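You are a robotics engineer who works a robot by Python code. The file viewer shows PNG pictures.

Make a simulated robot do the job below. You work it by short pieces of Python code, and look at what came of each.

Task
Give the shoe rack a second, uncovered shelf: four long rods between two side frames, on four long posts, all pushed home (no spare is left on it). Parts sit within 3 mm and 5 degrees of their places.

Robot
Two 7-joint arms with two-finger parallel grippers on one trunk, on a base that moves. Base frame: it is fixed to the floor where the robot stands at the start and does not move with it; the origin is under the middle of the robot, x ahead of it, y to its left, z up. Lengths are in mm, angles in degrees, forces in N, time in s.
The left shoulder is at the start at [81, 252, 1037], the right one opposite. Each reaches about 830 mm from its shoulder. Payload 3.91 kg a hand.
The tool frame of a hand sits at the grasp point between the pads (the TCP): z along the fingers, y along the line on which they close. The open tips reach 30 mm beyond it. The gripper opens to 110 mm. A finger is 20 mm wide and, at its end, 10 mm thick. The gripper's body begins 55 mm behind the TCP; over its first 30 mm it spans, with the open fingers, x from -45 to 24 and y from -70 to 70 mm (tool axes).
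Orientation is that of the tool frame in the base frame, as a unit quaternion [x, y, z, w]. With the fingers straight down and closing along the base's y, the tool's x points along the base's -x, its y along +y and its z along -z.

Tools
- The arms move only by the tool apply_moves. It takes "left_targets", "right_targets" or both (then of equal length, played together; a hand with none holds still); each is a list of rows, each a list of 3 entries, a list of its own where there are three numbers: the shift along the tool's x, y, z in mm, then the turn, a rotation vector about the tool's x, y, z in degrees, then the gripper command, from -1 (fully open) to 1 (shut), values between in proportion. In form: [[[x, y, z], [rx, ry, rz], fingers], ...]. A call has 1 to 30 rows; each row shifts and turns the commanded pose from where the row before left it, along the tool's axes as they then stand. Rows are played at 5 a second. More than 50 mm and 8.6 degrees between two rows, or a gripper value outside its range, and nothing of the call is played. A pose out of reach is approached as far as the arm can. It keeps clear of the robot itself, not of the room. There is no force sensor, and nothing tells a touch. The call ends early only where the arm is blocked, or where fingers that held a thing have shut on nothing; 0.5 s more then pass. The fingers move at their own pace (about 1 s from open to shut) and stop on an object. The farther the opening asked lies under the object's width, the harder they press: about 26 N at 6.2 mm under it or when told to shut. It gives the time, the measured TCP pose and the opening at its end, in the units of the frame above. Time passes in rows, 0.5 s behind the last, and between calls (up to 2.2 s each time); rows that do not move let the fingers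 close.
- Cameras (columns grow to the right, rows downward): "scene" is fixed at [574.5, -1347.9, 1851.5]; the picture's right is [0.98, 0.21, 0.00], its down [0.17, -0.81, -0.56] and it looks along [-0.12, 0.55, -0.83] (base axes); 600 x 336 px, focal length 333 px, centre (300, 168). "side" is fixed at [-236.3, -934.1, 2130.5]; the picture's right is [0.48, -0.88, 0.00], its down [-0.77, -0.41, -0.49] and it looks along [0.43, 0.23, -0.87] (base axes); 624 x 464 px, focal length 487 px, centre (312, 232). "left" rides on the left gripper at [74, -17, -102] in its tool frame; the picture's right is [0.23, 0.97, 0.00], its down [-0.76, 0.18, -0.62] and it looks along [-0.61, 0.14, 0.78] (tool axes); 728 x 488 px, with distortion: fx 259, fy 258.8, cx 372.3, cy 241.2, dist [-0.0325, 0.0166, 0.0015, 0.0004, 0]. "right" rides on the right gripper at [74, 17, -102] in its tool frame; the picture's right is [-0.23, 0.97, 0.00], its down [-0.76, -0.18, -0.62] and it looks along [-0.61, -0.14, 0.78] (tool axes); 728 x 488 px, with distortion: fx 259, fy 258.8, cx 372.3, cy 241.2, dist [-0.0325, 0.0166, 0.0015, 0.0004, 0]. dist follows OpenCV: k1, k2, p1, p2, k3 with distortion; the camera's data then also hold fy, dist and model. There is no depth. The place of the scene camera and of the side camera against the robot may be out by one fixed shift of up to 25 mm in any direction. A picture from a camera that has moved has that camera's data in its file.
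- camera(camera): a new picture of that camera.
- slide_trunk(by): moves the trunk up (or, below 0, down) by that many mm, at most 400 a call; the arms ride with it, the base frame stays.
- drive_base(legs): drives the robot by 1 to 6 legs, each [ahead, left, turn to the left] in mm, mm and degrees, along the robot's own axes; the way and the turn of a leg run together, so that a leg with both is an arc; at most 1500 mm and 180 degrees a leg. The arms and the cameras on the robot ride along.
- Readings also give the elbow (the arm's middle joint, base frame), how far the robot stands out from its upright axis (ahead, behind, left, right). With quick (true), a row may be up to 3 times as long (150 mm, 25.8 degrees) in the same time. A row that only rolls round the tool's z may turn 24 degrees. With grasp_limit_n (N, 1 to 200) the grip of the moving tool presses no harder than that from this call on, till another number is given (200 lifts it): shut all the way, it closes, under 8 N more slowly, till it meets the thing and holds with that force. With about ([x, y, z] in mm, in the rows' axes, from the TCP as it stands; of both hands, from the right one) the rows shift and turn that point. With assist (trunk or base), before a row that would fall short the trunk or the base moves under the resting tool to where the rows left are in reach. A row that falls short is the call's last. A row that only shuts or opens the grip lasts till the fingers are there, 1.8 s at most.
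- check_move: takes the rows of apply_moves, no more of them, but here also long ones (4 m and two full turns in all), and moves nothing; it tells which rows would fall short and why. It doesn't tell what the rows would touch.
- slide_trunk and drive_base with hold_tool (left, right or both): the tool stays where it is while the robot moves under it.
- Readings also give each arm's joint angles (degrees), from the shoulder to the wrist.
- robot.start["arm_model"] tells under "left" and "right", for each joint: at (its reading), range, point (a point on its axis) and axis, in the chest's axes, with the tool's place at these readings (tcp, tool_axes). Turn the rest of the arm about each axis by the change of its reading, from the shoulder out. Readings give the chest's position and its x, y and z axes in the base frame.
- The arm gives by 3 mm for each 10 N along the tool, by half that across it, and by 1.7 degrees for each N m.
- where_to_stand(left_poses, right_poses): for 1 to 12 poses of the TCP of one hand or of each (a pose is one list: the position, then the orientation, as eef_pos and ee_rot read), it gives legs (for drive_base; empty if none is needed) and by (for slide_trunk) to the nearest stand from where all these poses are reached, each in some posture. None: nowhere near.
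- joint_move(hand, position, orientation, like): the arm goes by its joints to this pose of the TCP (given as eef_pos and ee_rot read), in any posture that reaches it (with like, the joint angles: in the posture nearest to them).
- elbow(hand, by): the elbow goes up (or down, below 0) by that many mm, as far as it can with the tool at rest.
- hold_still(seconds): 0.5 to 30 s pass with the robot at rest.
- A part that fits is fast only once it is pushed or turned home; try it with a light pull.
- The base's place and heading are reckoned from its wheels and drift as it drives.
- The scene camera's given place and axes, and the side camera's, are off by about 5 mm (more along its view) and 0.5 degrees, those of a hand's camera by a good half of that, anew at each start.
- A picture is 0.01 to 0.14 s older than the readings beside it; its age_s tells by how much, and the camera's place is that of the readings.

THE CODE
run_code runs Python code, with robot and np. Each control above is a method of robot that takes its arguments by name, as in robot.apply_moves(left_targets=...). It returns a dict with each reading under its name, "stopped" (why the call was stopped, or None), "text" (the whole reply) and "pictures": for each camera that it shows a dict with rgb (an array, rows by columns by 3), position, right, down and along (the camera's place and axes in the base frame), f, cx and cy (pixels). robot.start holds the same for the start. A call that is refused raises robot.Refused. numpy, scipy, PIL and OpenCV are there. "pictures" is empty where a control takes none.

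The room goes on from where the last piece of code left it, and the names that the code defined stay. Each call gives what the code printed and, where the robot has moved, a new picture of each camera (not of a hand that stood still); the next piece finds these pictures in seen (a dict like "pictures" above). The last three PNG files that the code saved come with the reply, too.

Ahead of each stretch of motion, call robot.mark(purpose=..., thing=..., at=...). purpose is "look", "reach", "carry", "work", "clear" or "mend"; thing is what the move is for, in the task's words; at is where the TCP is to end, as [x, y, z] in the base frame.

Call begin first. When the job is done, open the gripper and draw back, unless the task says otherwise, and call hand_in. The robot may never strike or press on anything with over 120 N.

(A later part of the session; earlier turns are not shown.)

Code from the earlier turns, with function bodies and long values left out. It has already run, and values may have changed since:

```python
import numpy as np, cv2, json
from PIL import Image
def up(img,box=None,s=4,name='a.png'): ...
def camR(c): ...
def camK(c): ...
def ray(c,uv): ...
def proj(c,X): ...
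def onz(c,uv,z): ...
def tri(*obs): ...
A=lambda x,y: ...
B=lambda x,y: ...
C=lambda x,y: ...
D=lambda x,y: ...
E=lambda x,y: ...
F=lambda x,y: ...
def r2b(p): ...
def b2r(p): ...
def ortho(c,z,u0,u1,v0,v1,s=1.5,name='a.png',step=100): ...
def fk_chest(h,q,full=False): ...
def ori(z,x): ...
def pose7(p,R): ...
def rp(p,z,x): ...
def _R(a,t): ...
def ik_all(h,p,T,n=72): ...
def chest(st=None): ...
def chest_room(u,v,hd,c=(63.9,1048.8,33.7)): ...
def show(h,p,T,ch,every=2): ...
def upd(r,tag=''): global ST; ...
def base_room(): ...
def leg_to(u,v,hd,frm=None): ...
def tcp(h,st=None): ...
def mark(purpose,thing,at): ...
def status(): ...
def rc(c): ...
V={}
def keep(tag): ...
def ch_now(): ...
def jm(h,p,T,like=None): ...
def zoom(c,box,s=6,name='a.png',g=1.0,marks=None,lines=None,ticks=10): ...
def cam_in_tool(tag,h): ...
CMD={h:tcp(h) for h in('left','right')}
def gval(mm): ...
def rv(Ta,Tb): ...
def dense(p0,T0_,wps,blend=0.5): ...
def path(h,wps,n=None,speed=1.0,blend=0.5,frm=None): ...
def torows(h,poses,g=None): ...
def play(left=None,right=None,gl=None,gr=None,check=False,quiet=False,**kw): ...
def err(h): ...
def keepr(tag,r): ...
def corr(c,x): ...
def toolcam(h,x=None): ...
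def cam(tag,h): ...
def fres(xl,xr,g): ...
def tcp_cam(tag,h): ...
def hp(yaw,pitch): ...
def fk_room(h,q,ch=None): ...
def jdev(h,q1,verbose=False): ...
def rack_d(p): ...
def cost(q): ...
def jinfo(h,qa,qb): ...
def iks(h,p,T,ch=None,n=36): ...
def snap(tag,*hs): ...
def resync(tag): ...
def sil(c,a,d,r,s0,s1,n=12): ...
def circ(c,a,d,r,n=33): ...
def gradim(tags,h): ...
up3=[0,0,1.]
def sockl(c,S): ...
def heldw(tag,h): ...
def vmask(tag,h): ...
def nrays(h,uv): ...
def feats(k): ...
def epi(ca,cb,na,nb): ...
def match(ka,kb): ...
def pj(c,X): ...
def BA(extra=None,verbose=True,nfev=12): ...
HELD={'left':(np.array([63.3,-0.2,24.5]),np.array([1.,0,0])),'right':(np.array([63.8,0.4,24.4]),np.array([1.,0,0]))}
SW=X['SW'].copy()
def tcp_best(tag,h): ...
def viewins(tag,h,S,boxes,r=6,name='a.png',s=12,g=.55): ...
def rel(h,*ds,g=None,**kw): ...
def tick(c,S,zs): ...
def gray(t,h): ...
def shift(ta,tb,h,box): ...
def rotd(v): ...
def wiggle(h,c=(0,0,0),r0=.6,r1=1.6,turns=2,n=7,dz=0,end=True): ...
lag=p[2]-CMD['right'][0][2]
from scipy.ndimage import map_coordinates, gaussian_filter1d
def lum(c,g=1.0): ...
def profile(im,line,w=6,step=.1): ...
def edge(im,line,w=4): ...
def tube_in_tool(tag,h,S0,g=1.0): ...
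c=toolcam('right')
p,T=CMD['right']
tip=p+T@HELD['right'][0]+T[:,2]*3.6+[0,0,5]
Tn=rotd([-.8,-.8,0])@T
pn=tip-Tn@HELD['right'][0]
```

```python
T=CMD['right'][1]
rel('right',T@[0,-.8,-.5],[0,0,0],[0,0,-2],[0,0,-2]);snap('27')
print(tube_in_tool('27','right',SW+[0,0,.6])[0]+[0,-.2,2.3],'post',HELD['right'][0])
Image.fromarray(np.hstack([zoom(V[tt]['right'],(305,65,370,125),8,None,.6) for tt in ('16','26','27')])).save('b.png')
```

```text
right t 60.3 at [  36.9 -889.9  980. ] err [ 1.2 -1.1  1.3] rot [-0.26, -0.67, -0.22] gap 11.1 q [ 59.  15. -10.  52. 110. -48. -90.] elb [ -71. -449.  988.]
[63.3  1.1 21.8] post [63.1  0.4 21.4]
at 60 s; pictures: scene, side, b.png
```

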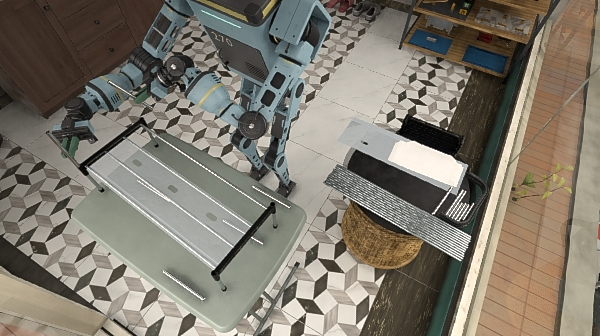

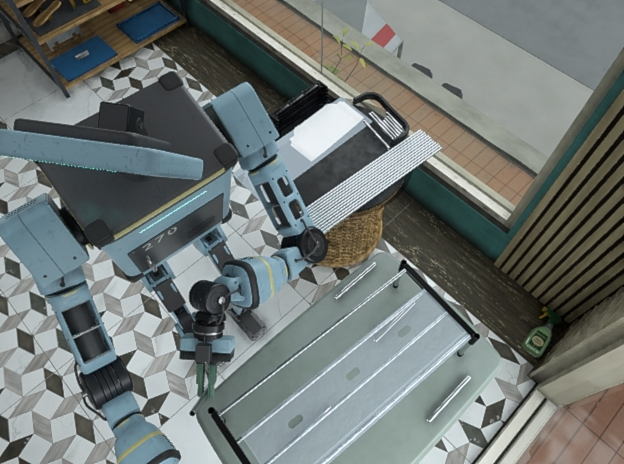

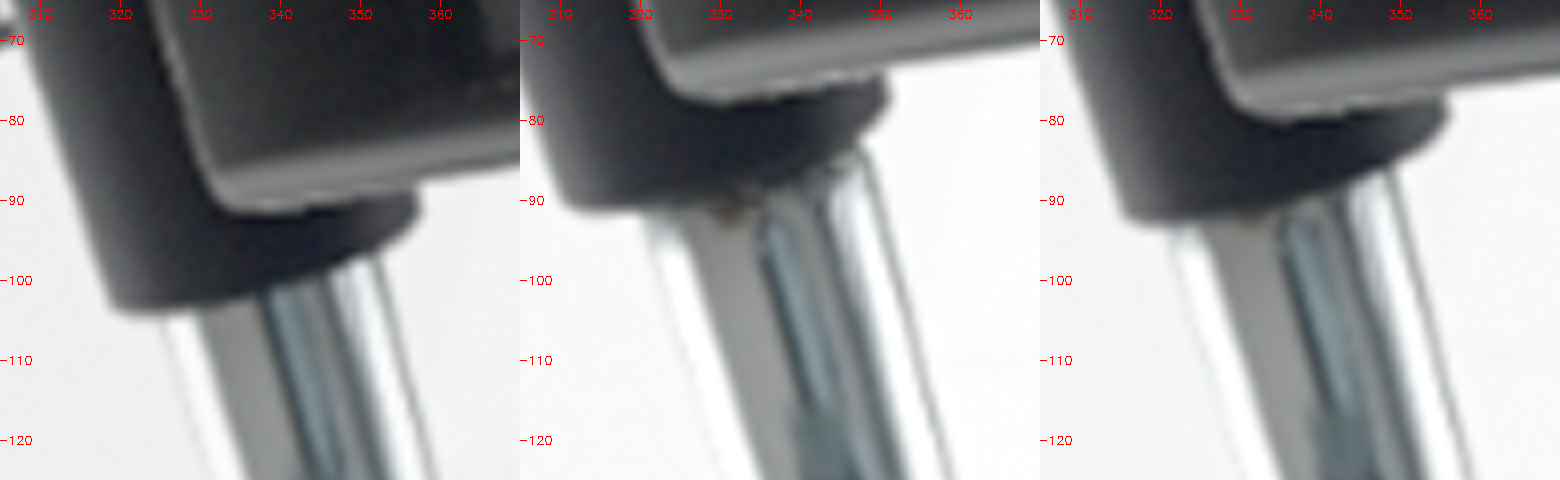

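```python
tags=('16','22a','23','24','26','27')
Image.fromarray(np.vstack([np.hstack([zoom(V[tt]['left'],(470,152,496,180),18,None,.7) for tt in tg]) for tg in (tags[:3],tags[3:])])).save('a.png')
for t in ('15','16','22a','22','23','24','25','26','27'):
    print(t,'bar',shift('16',t,'left',(474,135,500,158)),'post low',shift('16',t,'left',(474,169,490,178)),'post high',shift('16',t,'left',(450,245,470,262)))
```

```text
15 bar [0.27, -0.88] post low [1.59, -0.91] post high [3.98, -7.79]
16 bar [0.0, 0.0] post low [0.0, 0.0] post high [0.0, 0.0]
22a bar [-0.57, -0.85] post low [-0.47, 0.29] post high [2.22, -3.71]
22 bar [0.01, -0.31] post low [-0.46, 1.26] post high [3.13, -5.32]
23 bar [1.19, -0.2] post low [0.18, 1.6] post high [0.01, 0.93]
24 bar [0.76, -0.96] post low [-0.33, -1.1] post high [-0.77, 0.79]
25 bar [0.68, -0.56] post low [-0.16, -0.65] post high [0.01, -1.99]
26 bar [-0.07, -0.8] post low [0.57, 2.08] post high [0.77, -0.54]
27 bar [0.3, -0.33] post low [0.41, 1.18] post high [-0.0, -1.1]
at 60 s; pictures: a.png
```

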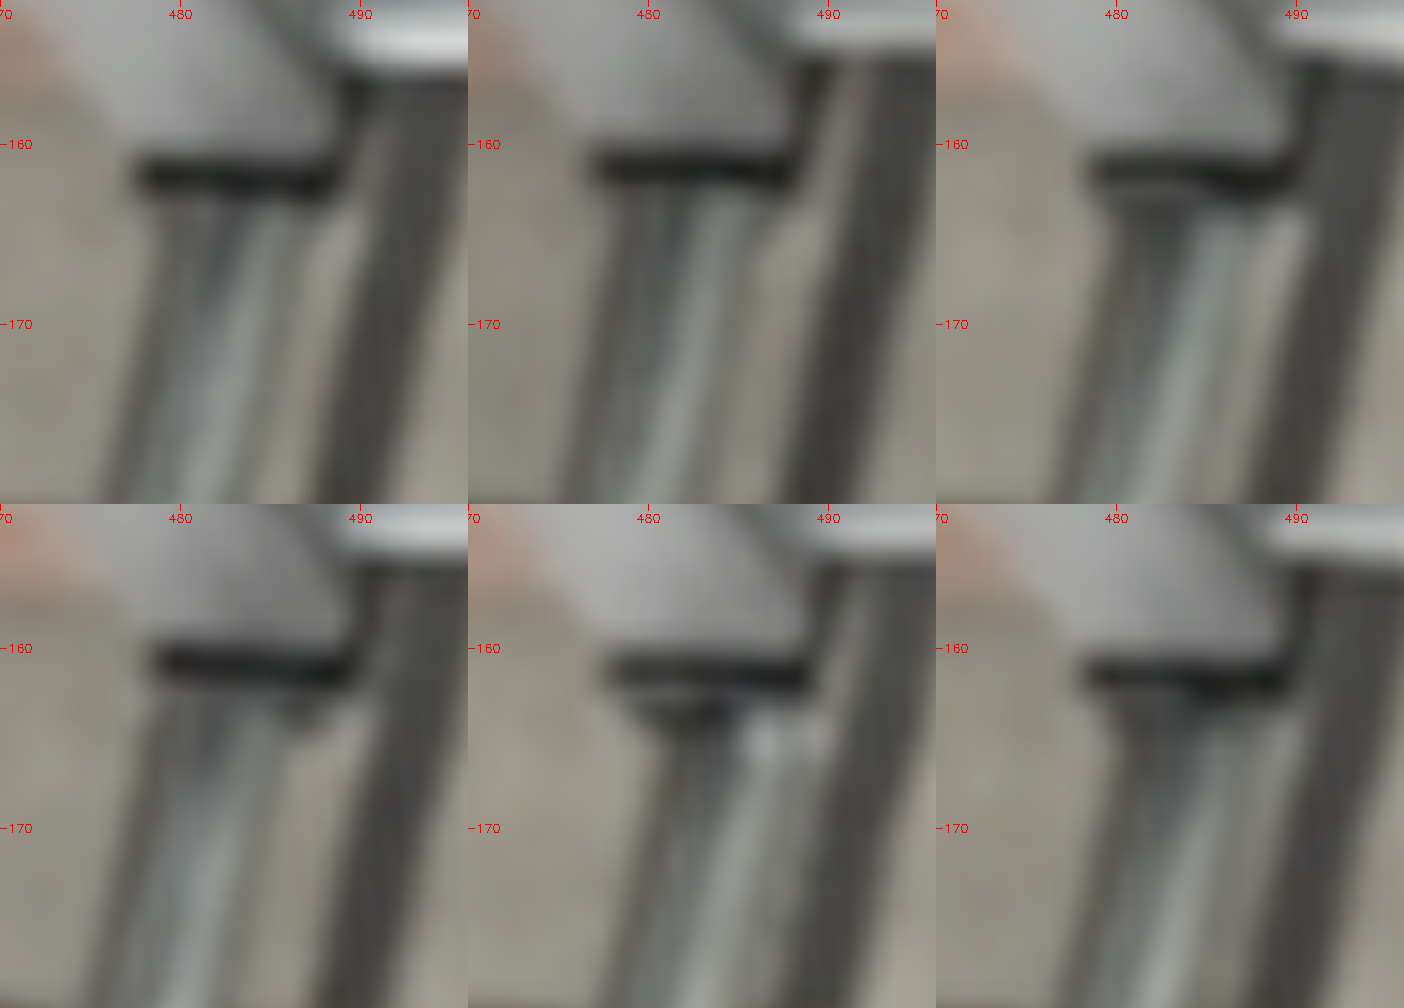

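```python
def tilt_in(tip0,T,tipt,e,th=14,s=2.2,over=1.5,depth=8,pre=1.5):
    "tip0: aim of the tip centre at the rim; e: way the top leans"
    e=np.array(e,float);e[2]=0;e/=np.linalg.norm(e);axis=np.cross(up3,e);out=[]
    for a,x,z in((th,-s,2.6),(th,-s,0.5),(th,-s,-pre),(th,-s*.3,-pre-.7),(th,over,-pre-1.5),(th*.66,over,-pre-2),(th*.33,over,-pre-2.5),(0,over*.6,-pre-3.2),(0,0,-pre-4.5),(0,0,-depth)):
        Tn=rotd(axis*a)@T;out.append((tip0+e*x+[0,0,z]-Tn@tipt,Tn))
    return out
p,T=CMD['right'];tip0=p+T@HELD['right'][0]+T@[0,.66,-1.0]+[0,0,1.9]
ps=tilt_in(tip0,T,HELD['right'][0],T[:,1])
Th=rotd(np.cross(up3,T[:,1])*6.5)@T
play(right=[(p+[0,0,4],T),(tip0+[0,0,3]-Th@HELD['right'][0],Th)]+ps);snap('28')
p,T=tcp_best('28','right');print('depth',(SW-p-T@HELD['right'][0]))
Image.fromarray(np.hstack([zoom(V[tt]['right'],(305,65,370,125),8,None,.6) for tt in ('16','27','28')])).save('b.png')
```

```text
right t 63.0 at [  36.2 -888.8  980.6] err [ 0.7 -1.2  8.1] rot [-1.04, -0.85, 0.07] gap 11.1 q [ 59.  14.  -9.  51. 110. -49. -92.] elb [ -70. -451.  989.]
depth [ 0.6 -0.3 -1.7]
at 63 s; pictures: scene, right, side, b.png
```

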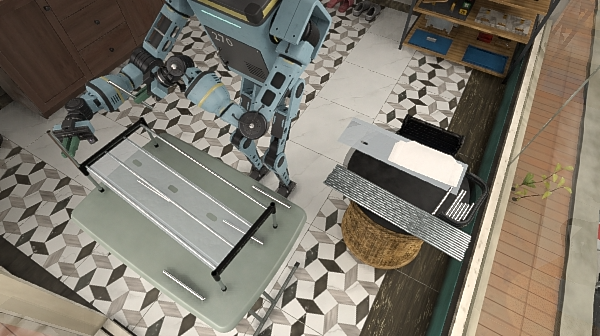

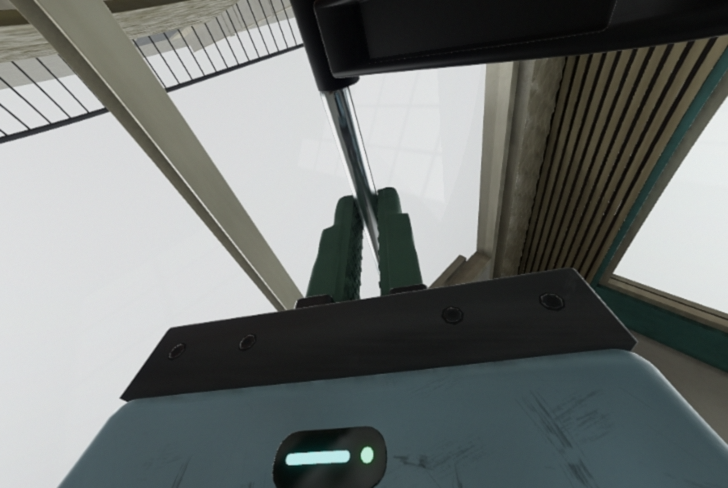

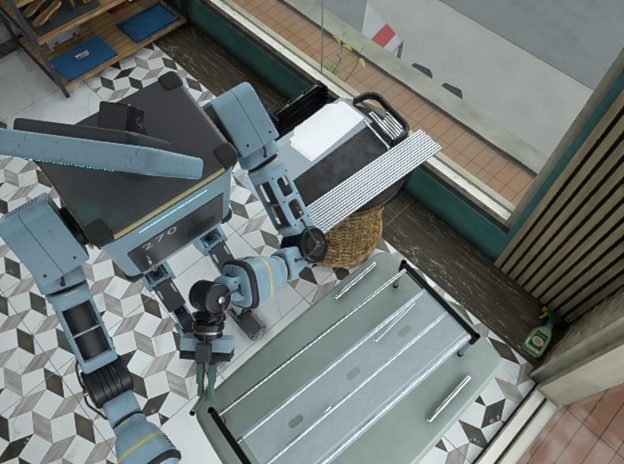

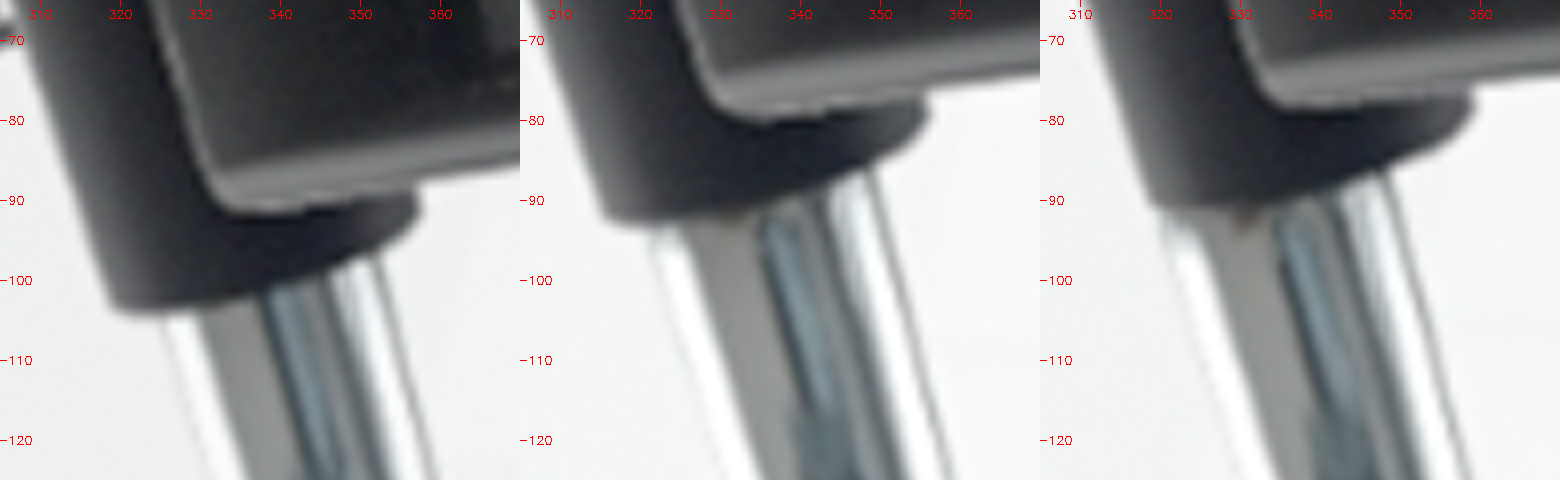

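```python
T=CMD['right'][1];e=T[:,1].copy();e[2]=0;e/=np.linalg.norm(e);axis=np.cross(up3,e);tipt=HELD['right'][0];T00=T
def tp(a,x,z,dz=0):
    Tn=rotd(axis*a)@T00;return (tip0+e*x+[0,0,z]+dz*np.cross(e,up3)*np.sign(np.cross(e,up3)@T00[:,2])-Tn@tipt,Tn)
play(right=[tp(0,-1,-3),tp(0,-1.5,2.5),tp(7.5,-1.5,2.5),tp(15,-1.5,2.5),tp(15,-1.5,1.5),tp(15,-1.5,.3)]);snap('29')
def pair(tags,br=(300,60,380,125),bl=(465,150,501,180),name='b.png',g=.6):
    Image.fromarray(np.vstack([np.hstack([zoom(V[tt][h],b,480/(b[2]-b[0]),None,g) for tt in tags]) for h,b in(('right',br),('left',bl))])).save(name)
pair(['28','29'])
```

```text
right t 64.7 at [  48.  -879.3  977.9] err [ 2.2 -2.  -0.9] rot [0.21, -0.16, 0.18] gap 11.1 q [  56.   15.  -11.   57.  108.  -47. -102.] elb [ -71. -437.  978.]
at 65 s; pictures: scene, right, side, b.png
```

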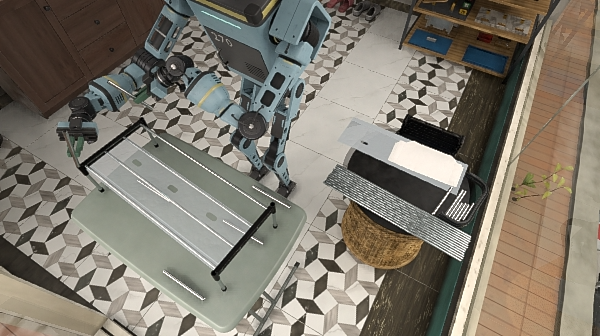

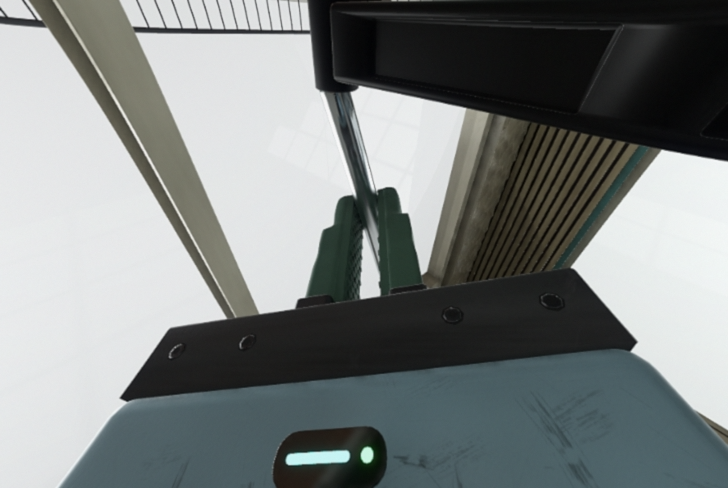

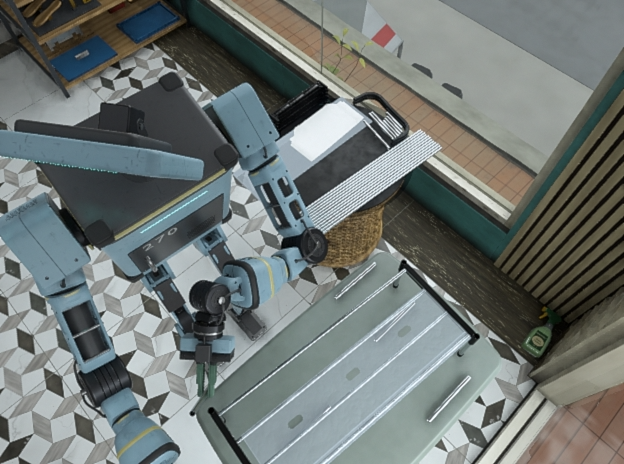

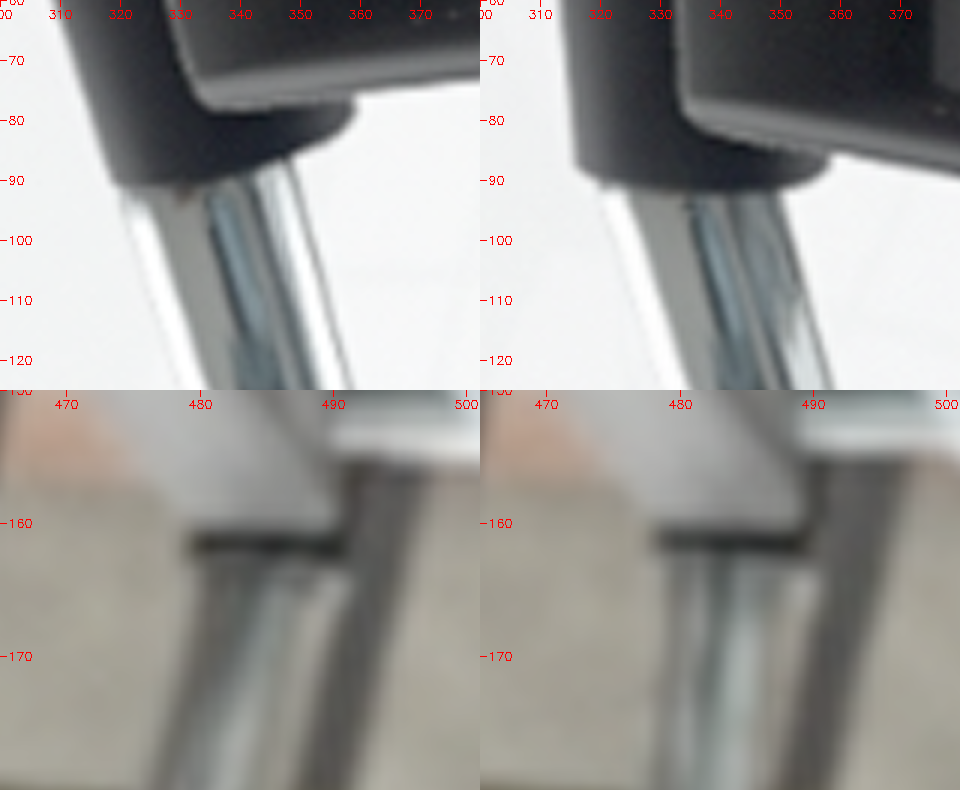

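```python
play(right=[tp(15,0.3,0),tp(15,2,-.5)]);snap('30')
play(right=[tp(10,2.2,-1),tp(5,2.2,-1.7),tp(0,2,-2.6)]);snap('31')
pair(['29','30','31'])
```

```text
right t 65.3 at [  49.2 -875.3  976.7] err [ 0.9 -0.5 -1.3] rot [0.34, -0.29, 0.0] gap 11.1 q [  55.   15.  -11.   58.  108.  -46. -101.] elb [ -72. -435.  971.]
right t 66.2 at [  39.  -888.2  976.3] err [ 2.1 -2.  -1.6] rot [0.23, -0.26, 0.07] gap 11.1 q [ 58.  15. -11.  53. 110. -48. -89.] elb [ -74. -448.  985.]
at 66 s; pictures: scene, right, side, b.png
```

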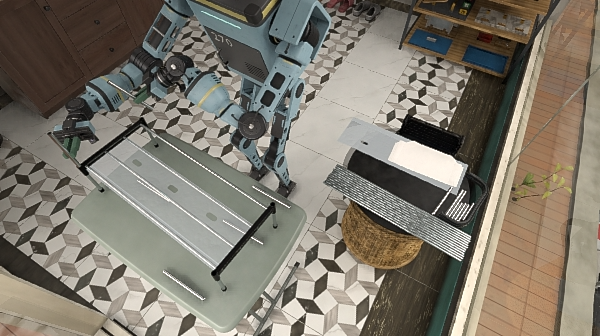

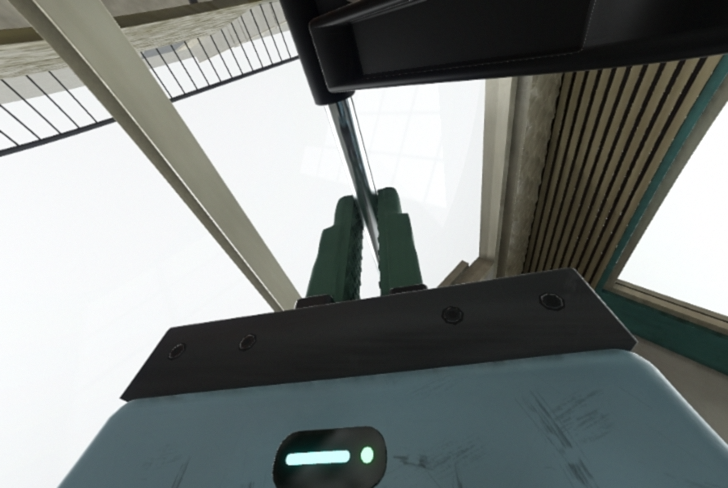

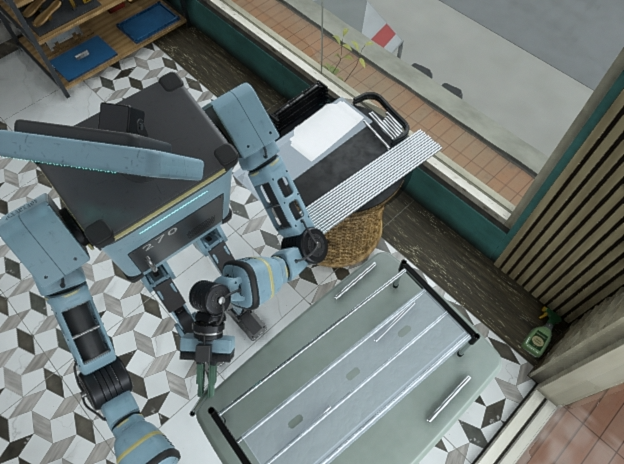

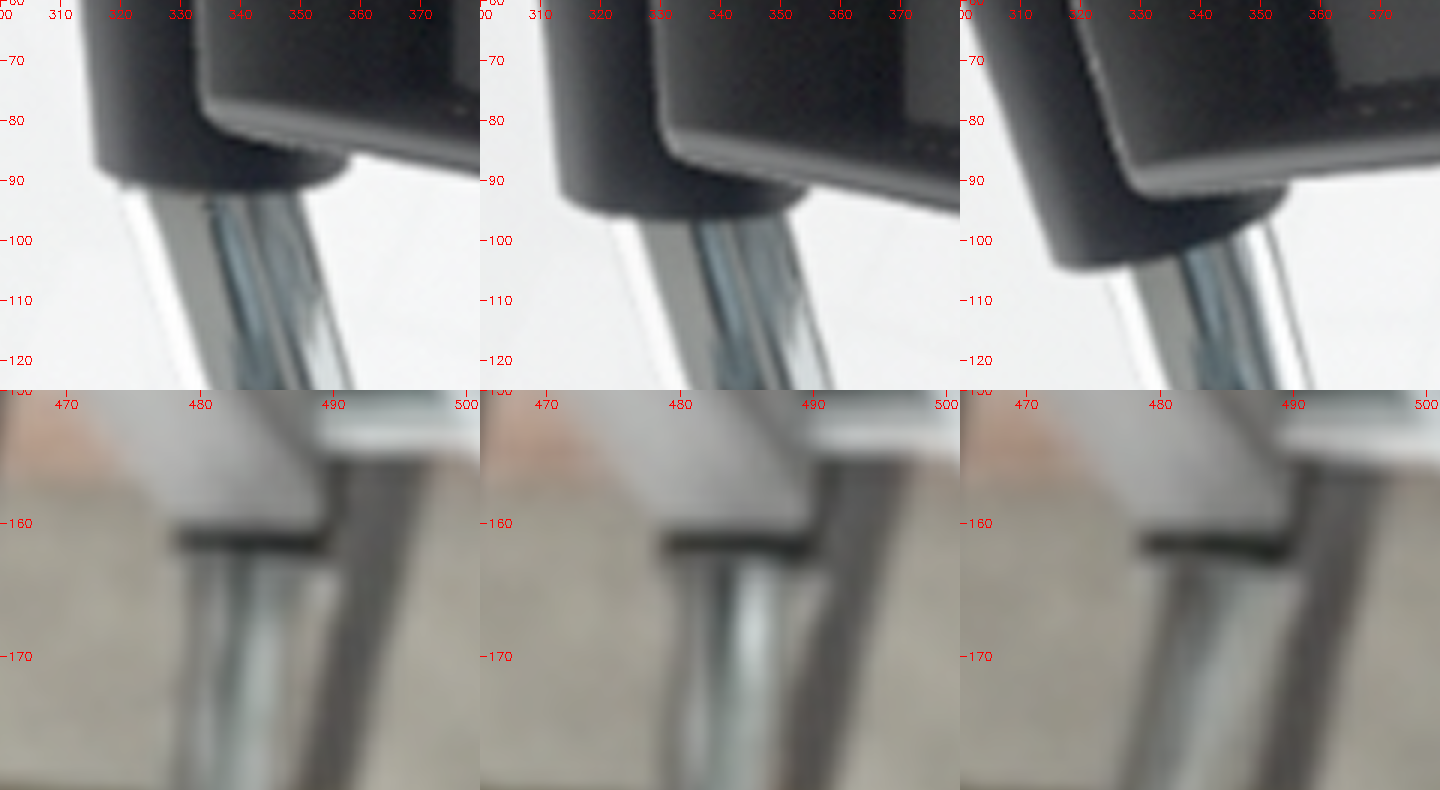

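```python
print(tube_in_tool('31','right',SW+[0,0,.6])[0])
mark('work','long post',tp(0,.5,-23)[0])
play(right=[tp(0,.5,z) for z in(-6,-12,-18,-22,-24.5,-27)]);snap('32')
play(right=[tp(0,.5,z) for z in(-24,-22,-20.5)]);snap('33')
pair(['20','32','33'],br=(320,115,400,195))
```

```text
[59.1 -0.4 20.6]
right t 67.6 at [  37.7 -888.   956.3] err [ 1.9 -0.8  2.8] rot [-0.12, -0.36, 0.29] gap 11.1 q [ 59.  13.  -9.  47. 111. -50. -95.] elb [ -64. -453.  987.]
right t 68.5 at [  37.  -888.1  958.3] err [ 1.2 -0.9 -1.7] rot [0.05, -0.31, 0.25] gap 11.1 q [ 59.  14. -10.  49. 111. -50. -94.] elb [ -67. -451.  985.]
at 69 s; pictures: scene, right, side, b.png
```

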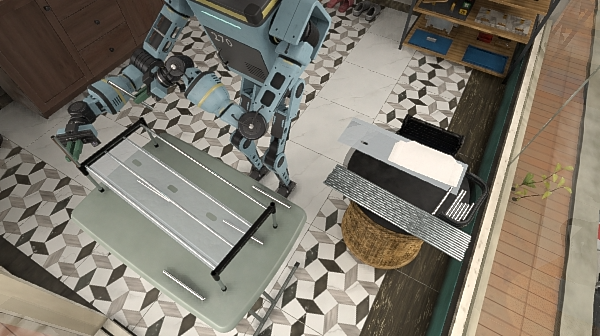

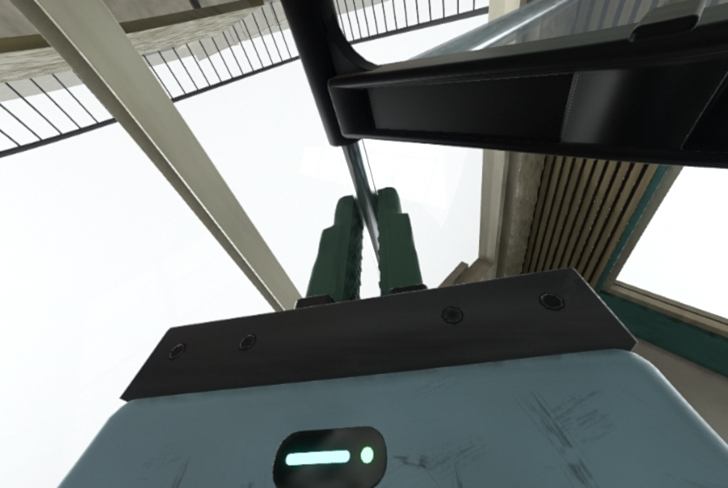

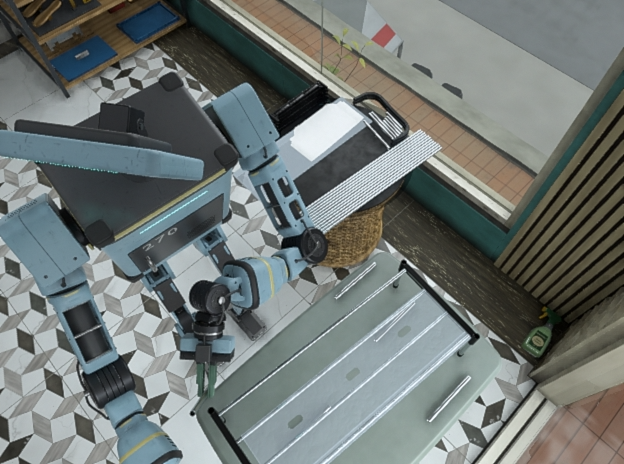

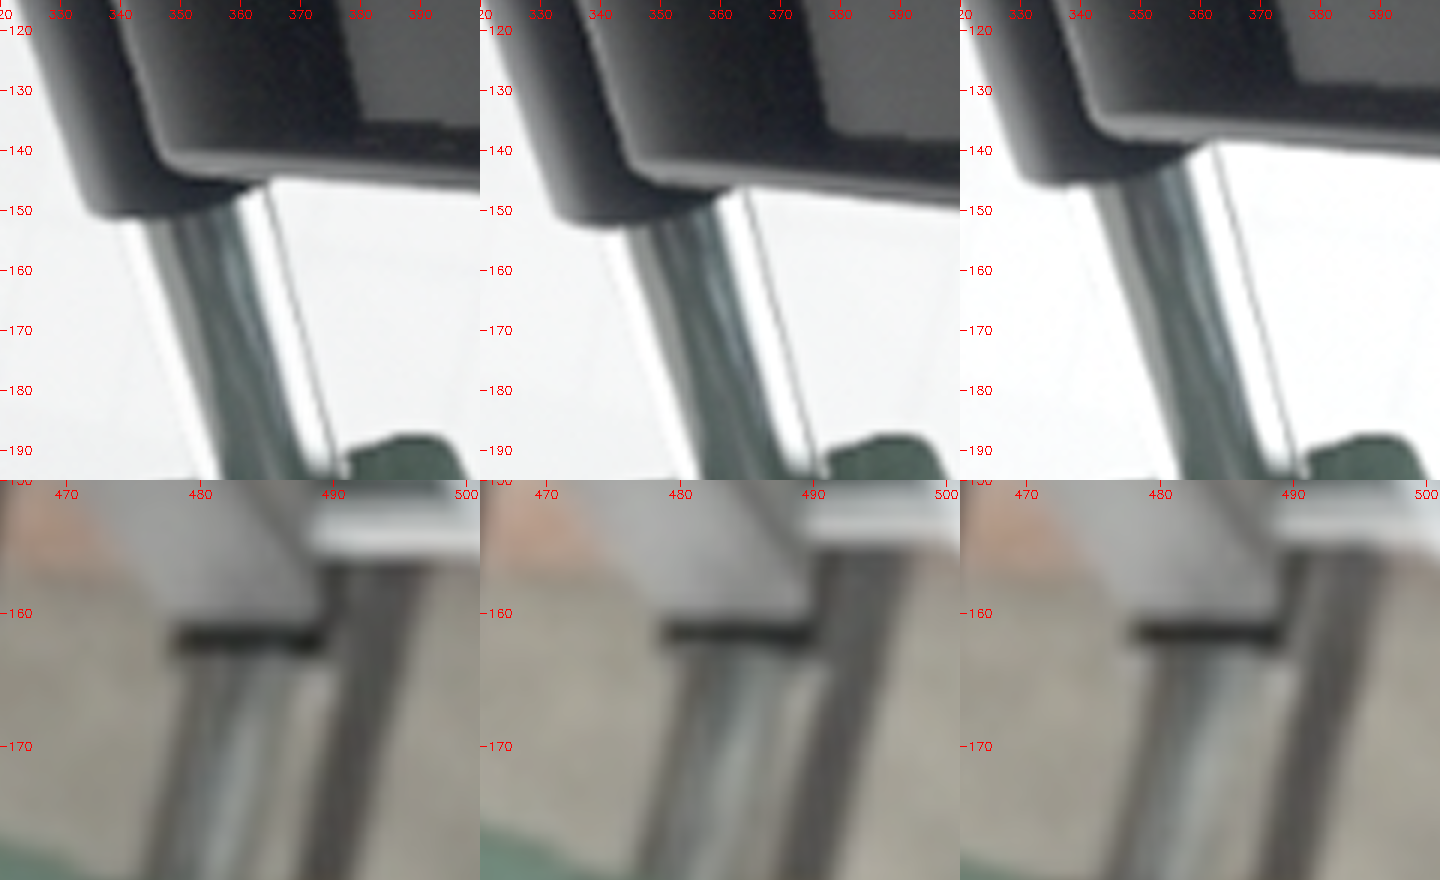

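```python
play(right=[CMD['right']],gr=[gval(30)]);snap('34')
Image.fromarray(np.hstack([zoom(V[tt]['left'],(440,150,500,275),8,None,.7) for tt in ('32','33','34')])).save('a.png')
Image.fromarray(np.hstack([zoom(V[tt]['right'],(320,120,400,300),6,None,.7) for tt in ('32','33','34')])).save('b.png')
```

```text
right t 69.1 at [  36.9 -888.1  958.4] err [ 1.1 -0.9 -1.6] rot [0.05, -0.31, 0.12] gap 30.4 q [ 59.  14.  -9.  49. 111. -50. -94.] elb [ -67. -451.  985.]
at 69 s; pictures: scene, right, side, a.png, b.png
```

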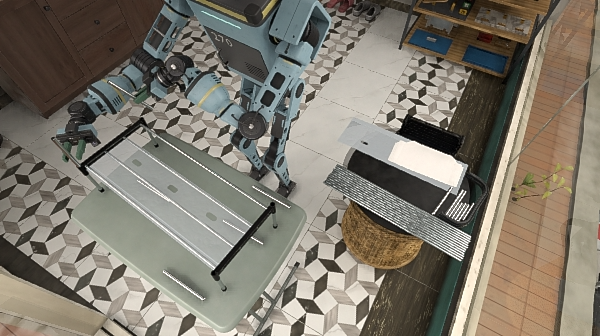

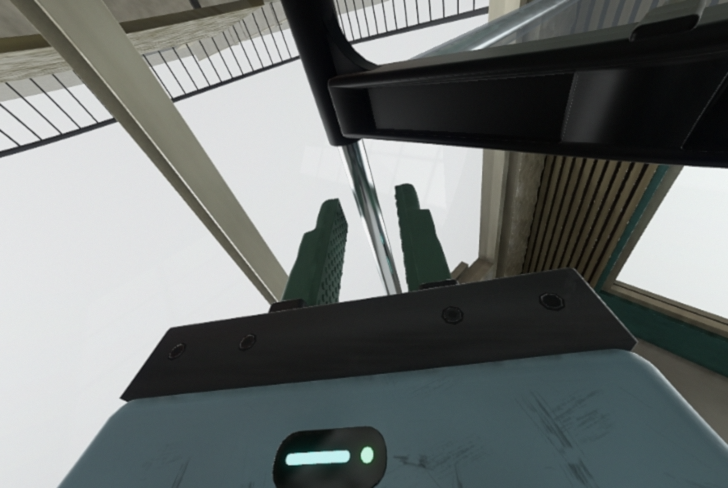

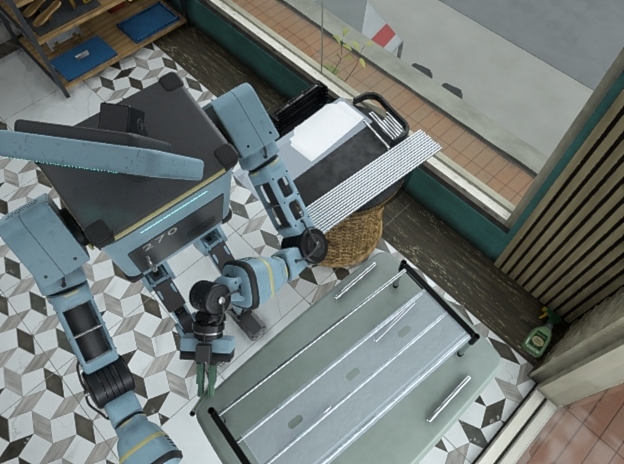

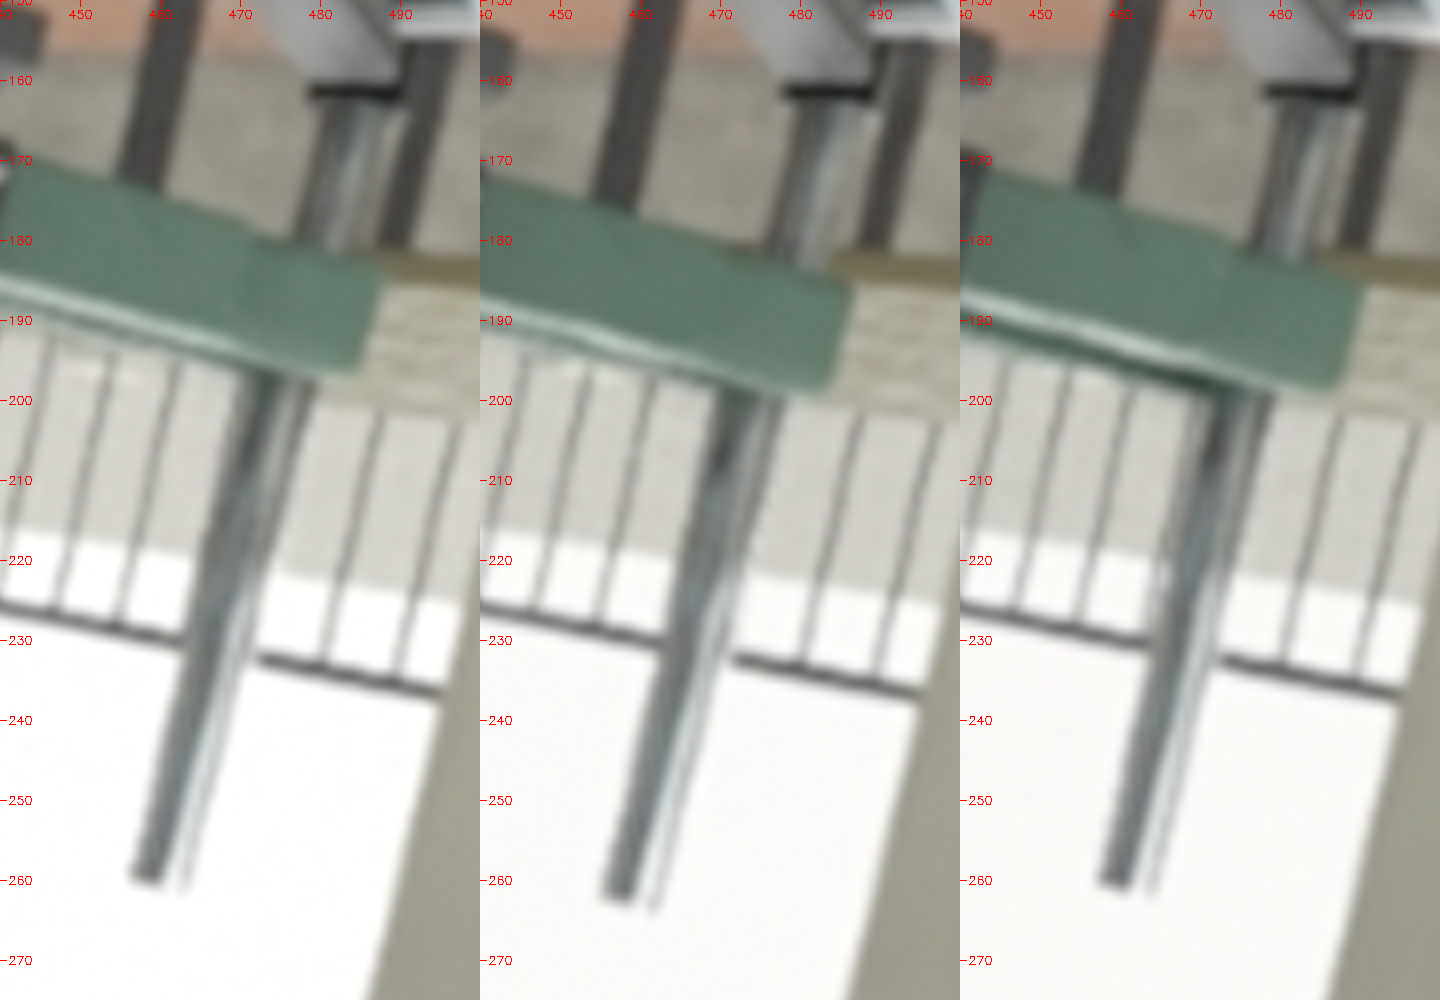

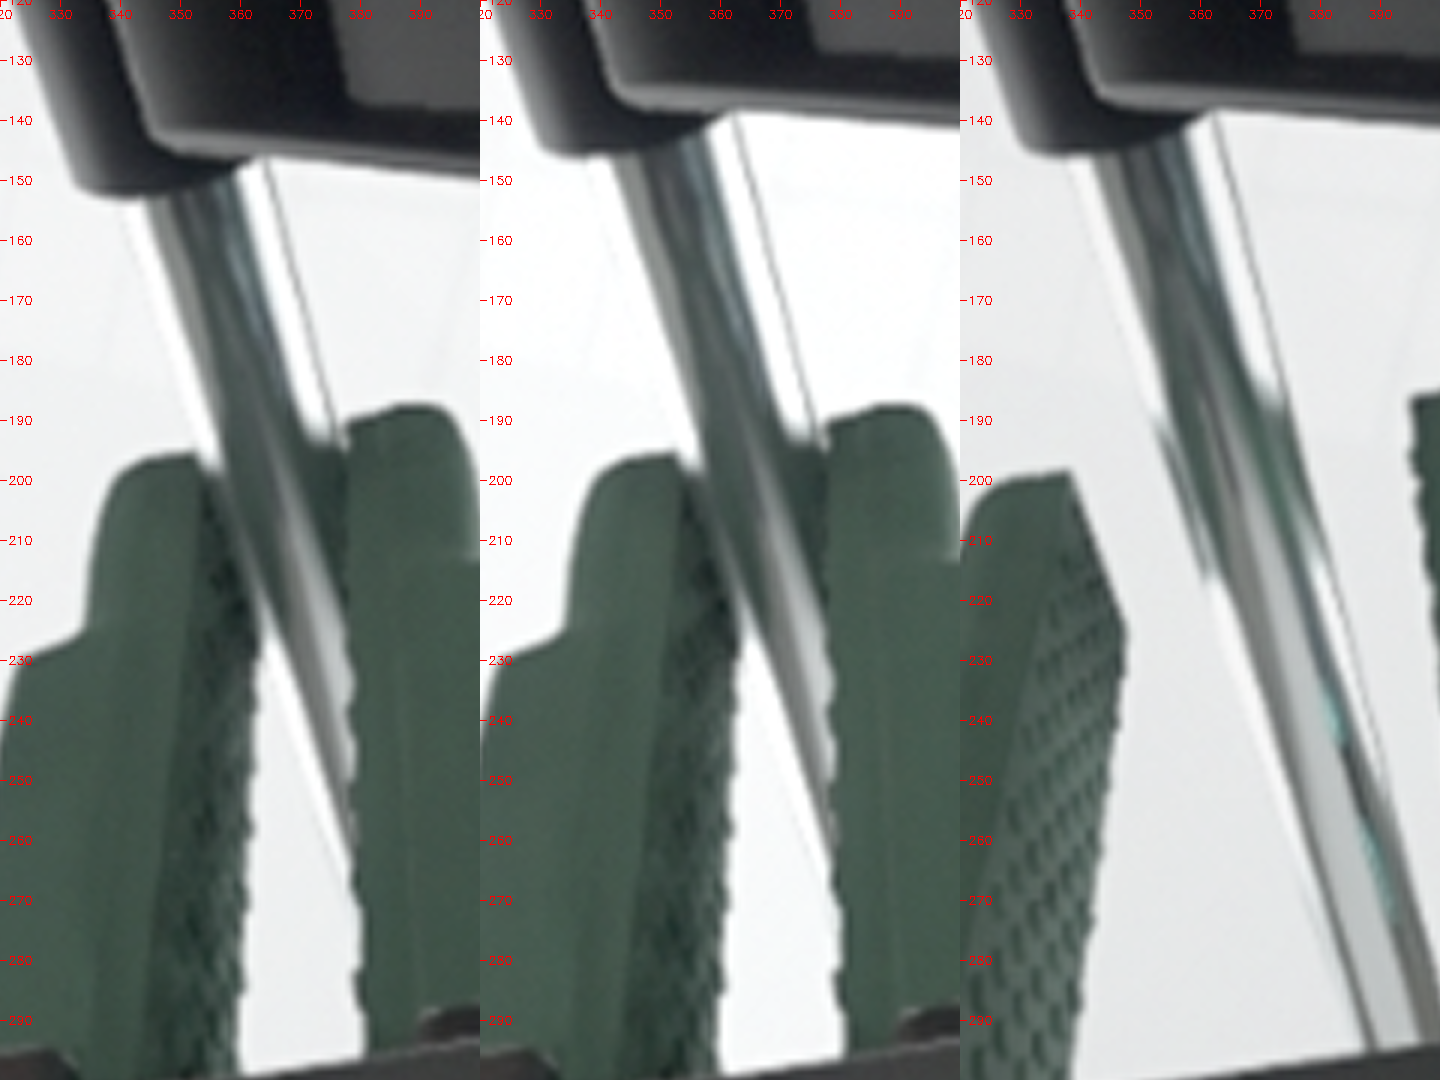

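```python
for t in ('23','24','26','27','28','29','30','31','32','33','34'):
    print(t,[ (n,shift('14b',t,'left',b)) for n,b in (('NW',(378,28,408,52)),('SWbar',(474,135,500,158)),('foot',(500,36,520,58)),('tbl',(468,40,495,80)),('bg',(560,235,660,275)),('cab',(0,70,100,135)))])
c=cam('32','right');zoom(c,(270,0,390,160),6,'a.png',.45,lines=tick(c,SW+[0,0,.6],[0,53]))
c=cam('14b','left');zoom(c,(370,0,560,170),7,'b.png',.5)
c=cam('11','right')
for a,b in(((382,77.5),(445,91.5)),((376,87),(415,95)),((374,91.7),(414.5,99.3)),((378,55.5),(451.5,76))): print(np.linalg.norm(onz(c,a,586)-onz(c,b,586)))
print(onz(c,(296.5,110.5),585),onz(cam('8','right'),(182.5,158.5),585))
```

```text
23 [('NW', [2.9, 2.4]), ('SWbar', [0.98, 0.35]), ('foot', [0.25, 0.21]), ('tbl', [0.34, 0.02]), ('bg', [0.42, 0.01]), ('cab', [20.44, -18.46])]
24 [('NW', [1.19, -0.15]), ('SWbar', [0.65, -0.25]), ('foot', [0.48, -0.5]), ('tbl', [0.47, -0.26]), ('bg', [0.55, -0.07]), ('cab', [12.68, -23.8])]
26 [('NW', [-0.38, 0.05]), ('SWbar', [-0.17, -0.08]), ('foot', [0.08, -0.07]), ('tbl', [0.27, 0.02]), ('bg', [0.4, 0.08]), ('cab', [17.31, -24.44])]
27 [('NW', [0.51, 1.03]), ('SWbar', [0.13, 0.32]), ('foot', [0.13, 0.32]), ('tbl', [0.25, 0.27]), ('bg', [0.35, 0.18]), ('cab', [17.49, -22.28])]
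28 [('NW', [0.41, 1.52]), ('SWbar', [0.87, 0.31]), ('foot', [0.22, 0.57]), ('tbl', [0.25, 0.38]), ('bg', [0.37, 0.07]), ('cab', [19.3, -23.43])]
29 [('NW', [0.09, 0.04]), ('SWbar', [-0.03, -0.08]), ('foot', [0.24, -0.18]), ('tbl', [0.29, -0.05]), ('bg', [0.45, 0.05]), ('cab', None)]
30 [('NW', [0.52, -0.99]), ('SWbar', [0.57, 0.06]), ('foot', [0.17, 0.24]), ('tbl', [0.23, 0.29]), ('bg', [0.37, 0.22]), ('cab', None)]
31 [('NW', [0.14, 0.29]), ('SWbar', [0.27, 0.37]), ('foot', [0.16, 0.26]), ('tbl', [0.24, 0.27]), ('bg', [0.37, 0.24]), ('cab', [15.33, -28.18])]
32 [('NW', [1.16, 0.76]), ('SWbar', [0.33, -0.02]), ('foot', [0.37, 0.09]), ('tbl', [0.4, -0.0]), ('bg', [0.51, 0.01]), ('cab', None)]
33 [('NW', [-0.38, 0.45]), ('SWbar', [-0.47, 0.12]), ('foot', [0.1, 0.16]), ('tbl', [0.22, 0.19]), ('bg', [0.34, 0.15]), ('cab', None)]
34 [('NW', [-0.09, 0.52]), ('SWbar', [-0.35, 0.34]), ('foot', [0.23, 0.21]), ('tbl', [0.29, 0.2]), ('bg', [0.39, 0.23]), ('cab', None)]
163.86770964818507
99.77908740135976
105.36665972147561
176.208806155915
[1348.7 -297.3  585. ] [ 707.6 -304.4  585. ]
at 69 s; pictures: a.png, b.png
```

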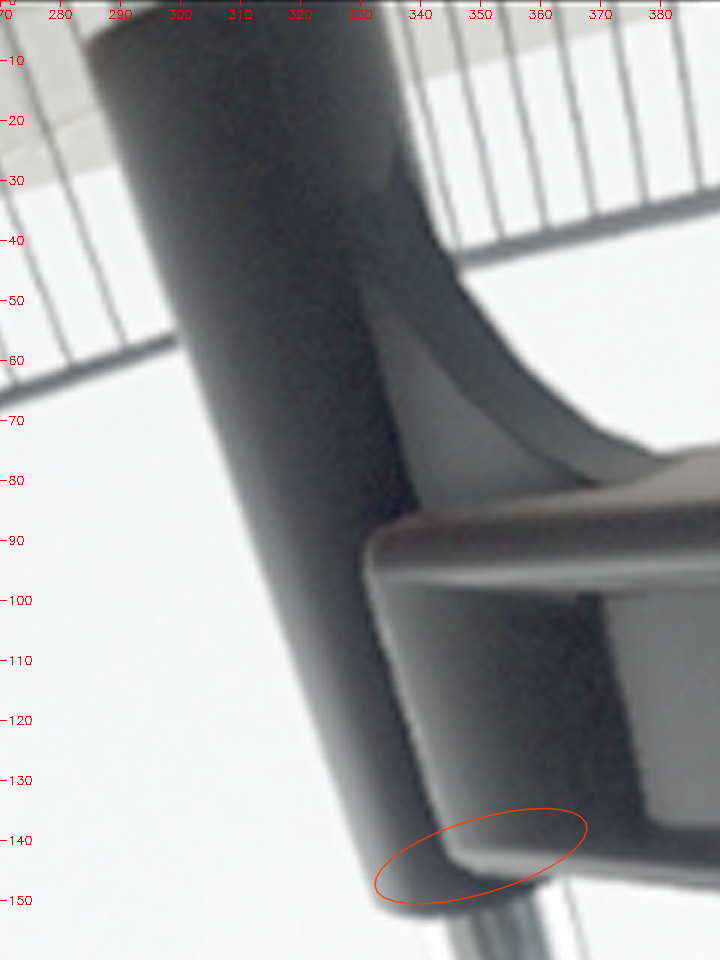

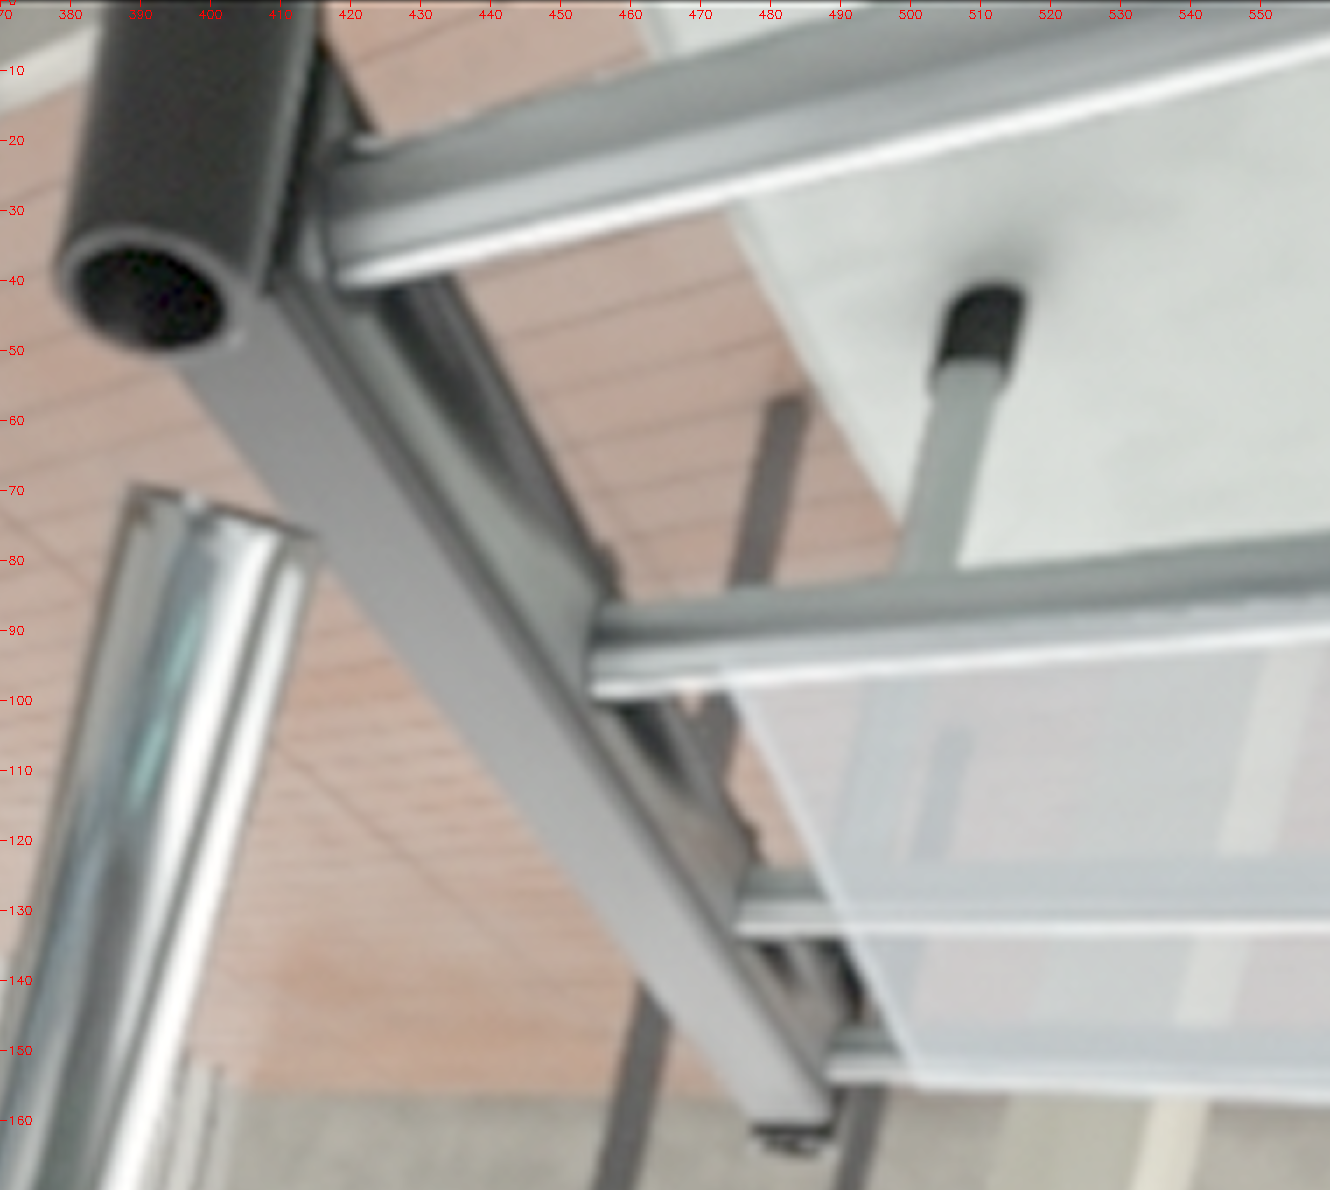

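```python
mark('work','long post',CMD['right'][0])
play(right=[CMD['right']],gr=[1]);snap('35')
rel('right',[0,0,-3],[0,0,-2.5],[0,0,0],[0,0,3],[0,0,3],[0,0,2.5]);snap('36')
pair(['34','35','36'],br=(320,115,400,195))
Image.fromarray(np.hstack([zoom(V[tt]['left'],(440,150,500,275),8,None,.7) for tt in ('34','35','36')])).save('a.png')
```

```text
right t 69.9 at [  36.9 -888.1  958.4] err [ 1.1 -0.9 -1.6] rot [0.05, -0.31, 0.12] gap 11.2 q [ 59.  14. -10.  49. 111. -50. -94.] elb [ -67. -451.  985.]
right t 71.4 at [  38.1 -887.9  963.5] err [ 2.3 -0.7  0.5] rot [-0.03, -0.3, -0.04] gap 11.2 q [ 58.  14. -10.  50. 110. -49. -93.] elb [ -68. -450.  987.]
at 71 s; pictures: scene, right, side, b.png, a.png
```

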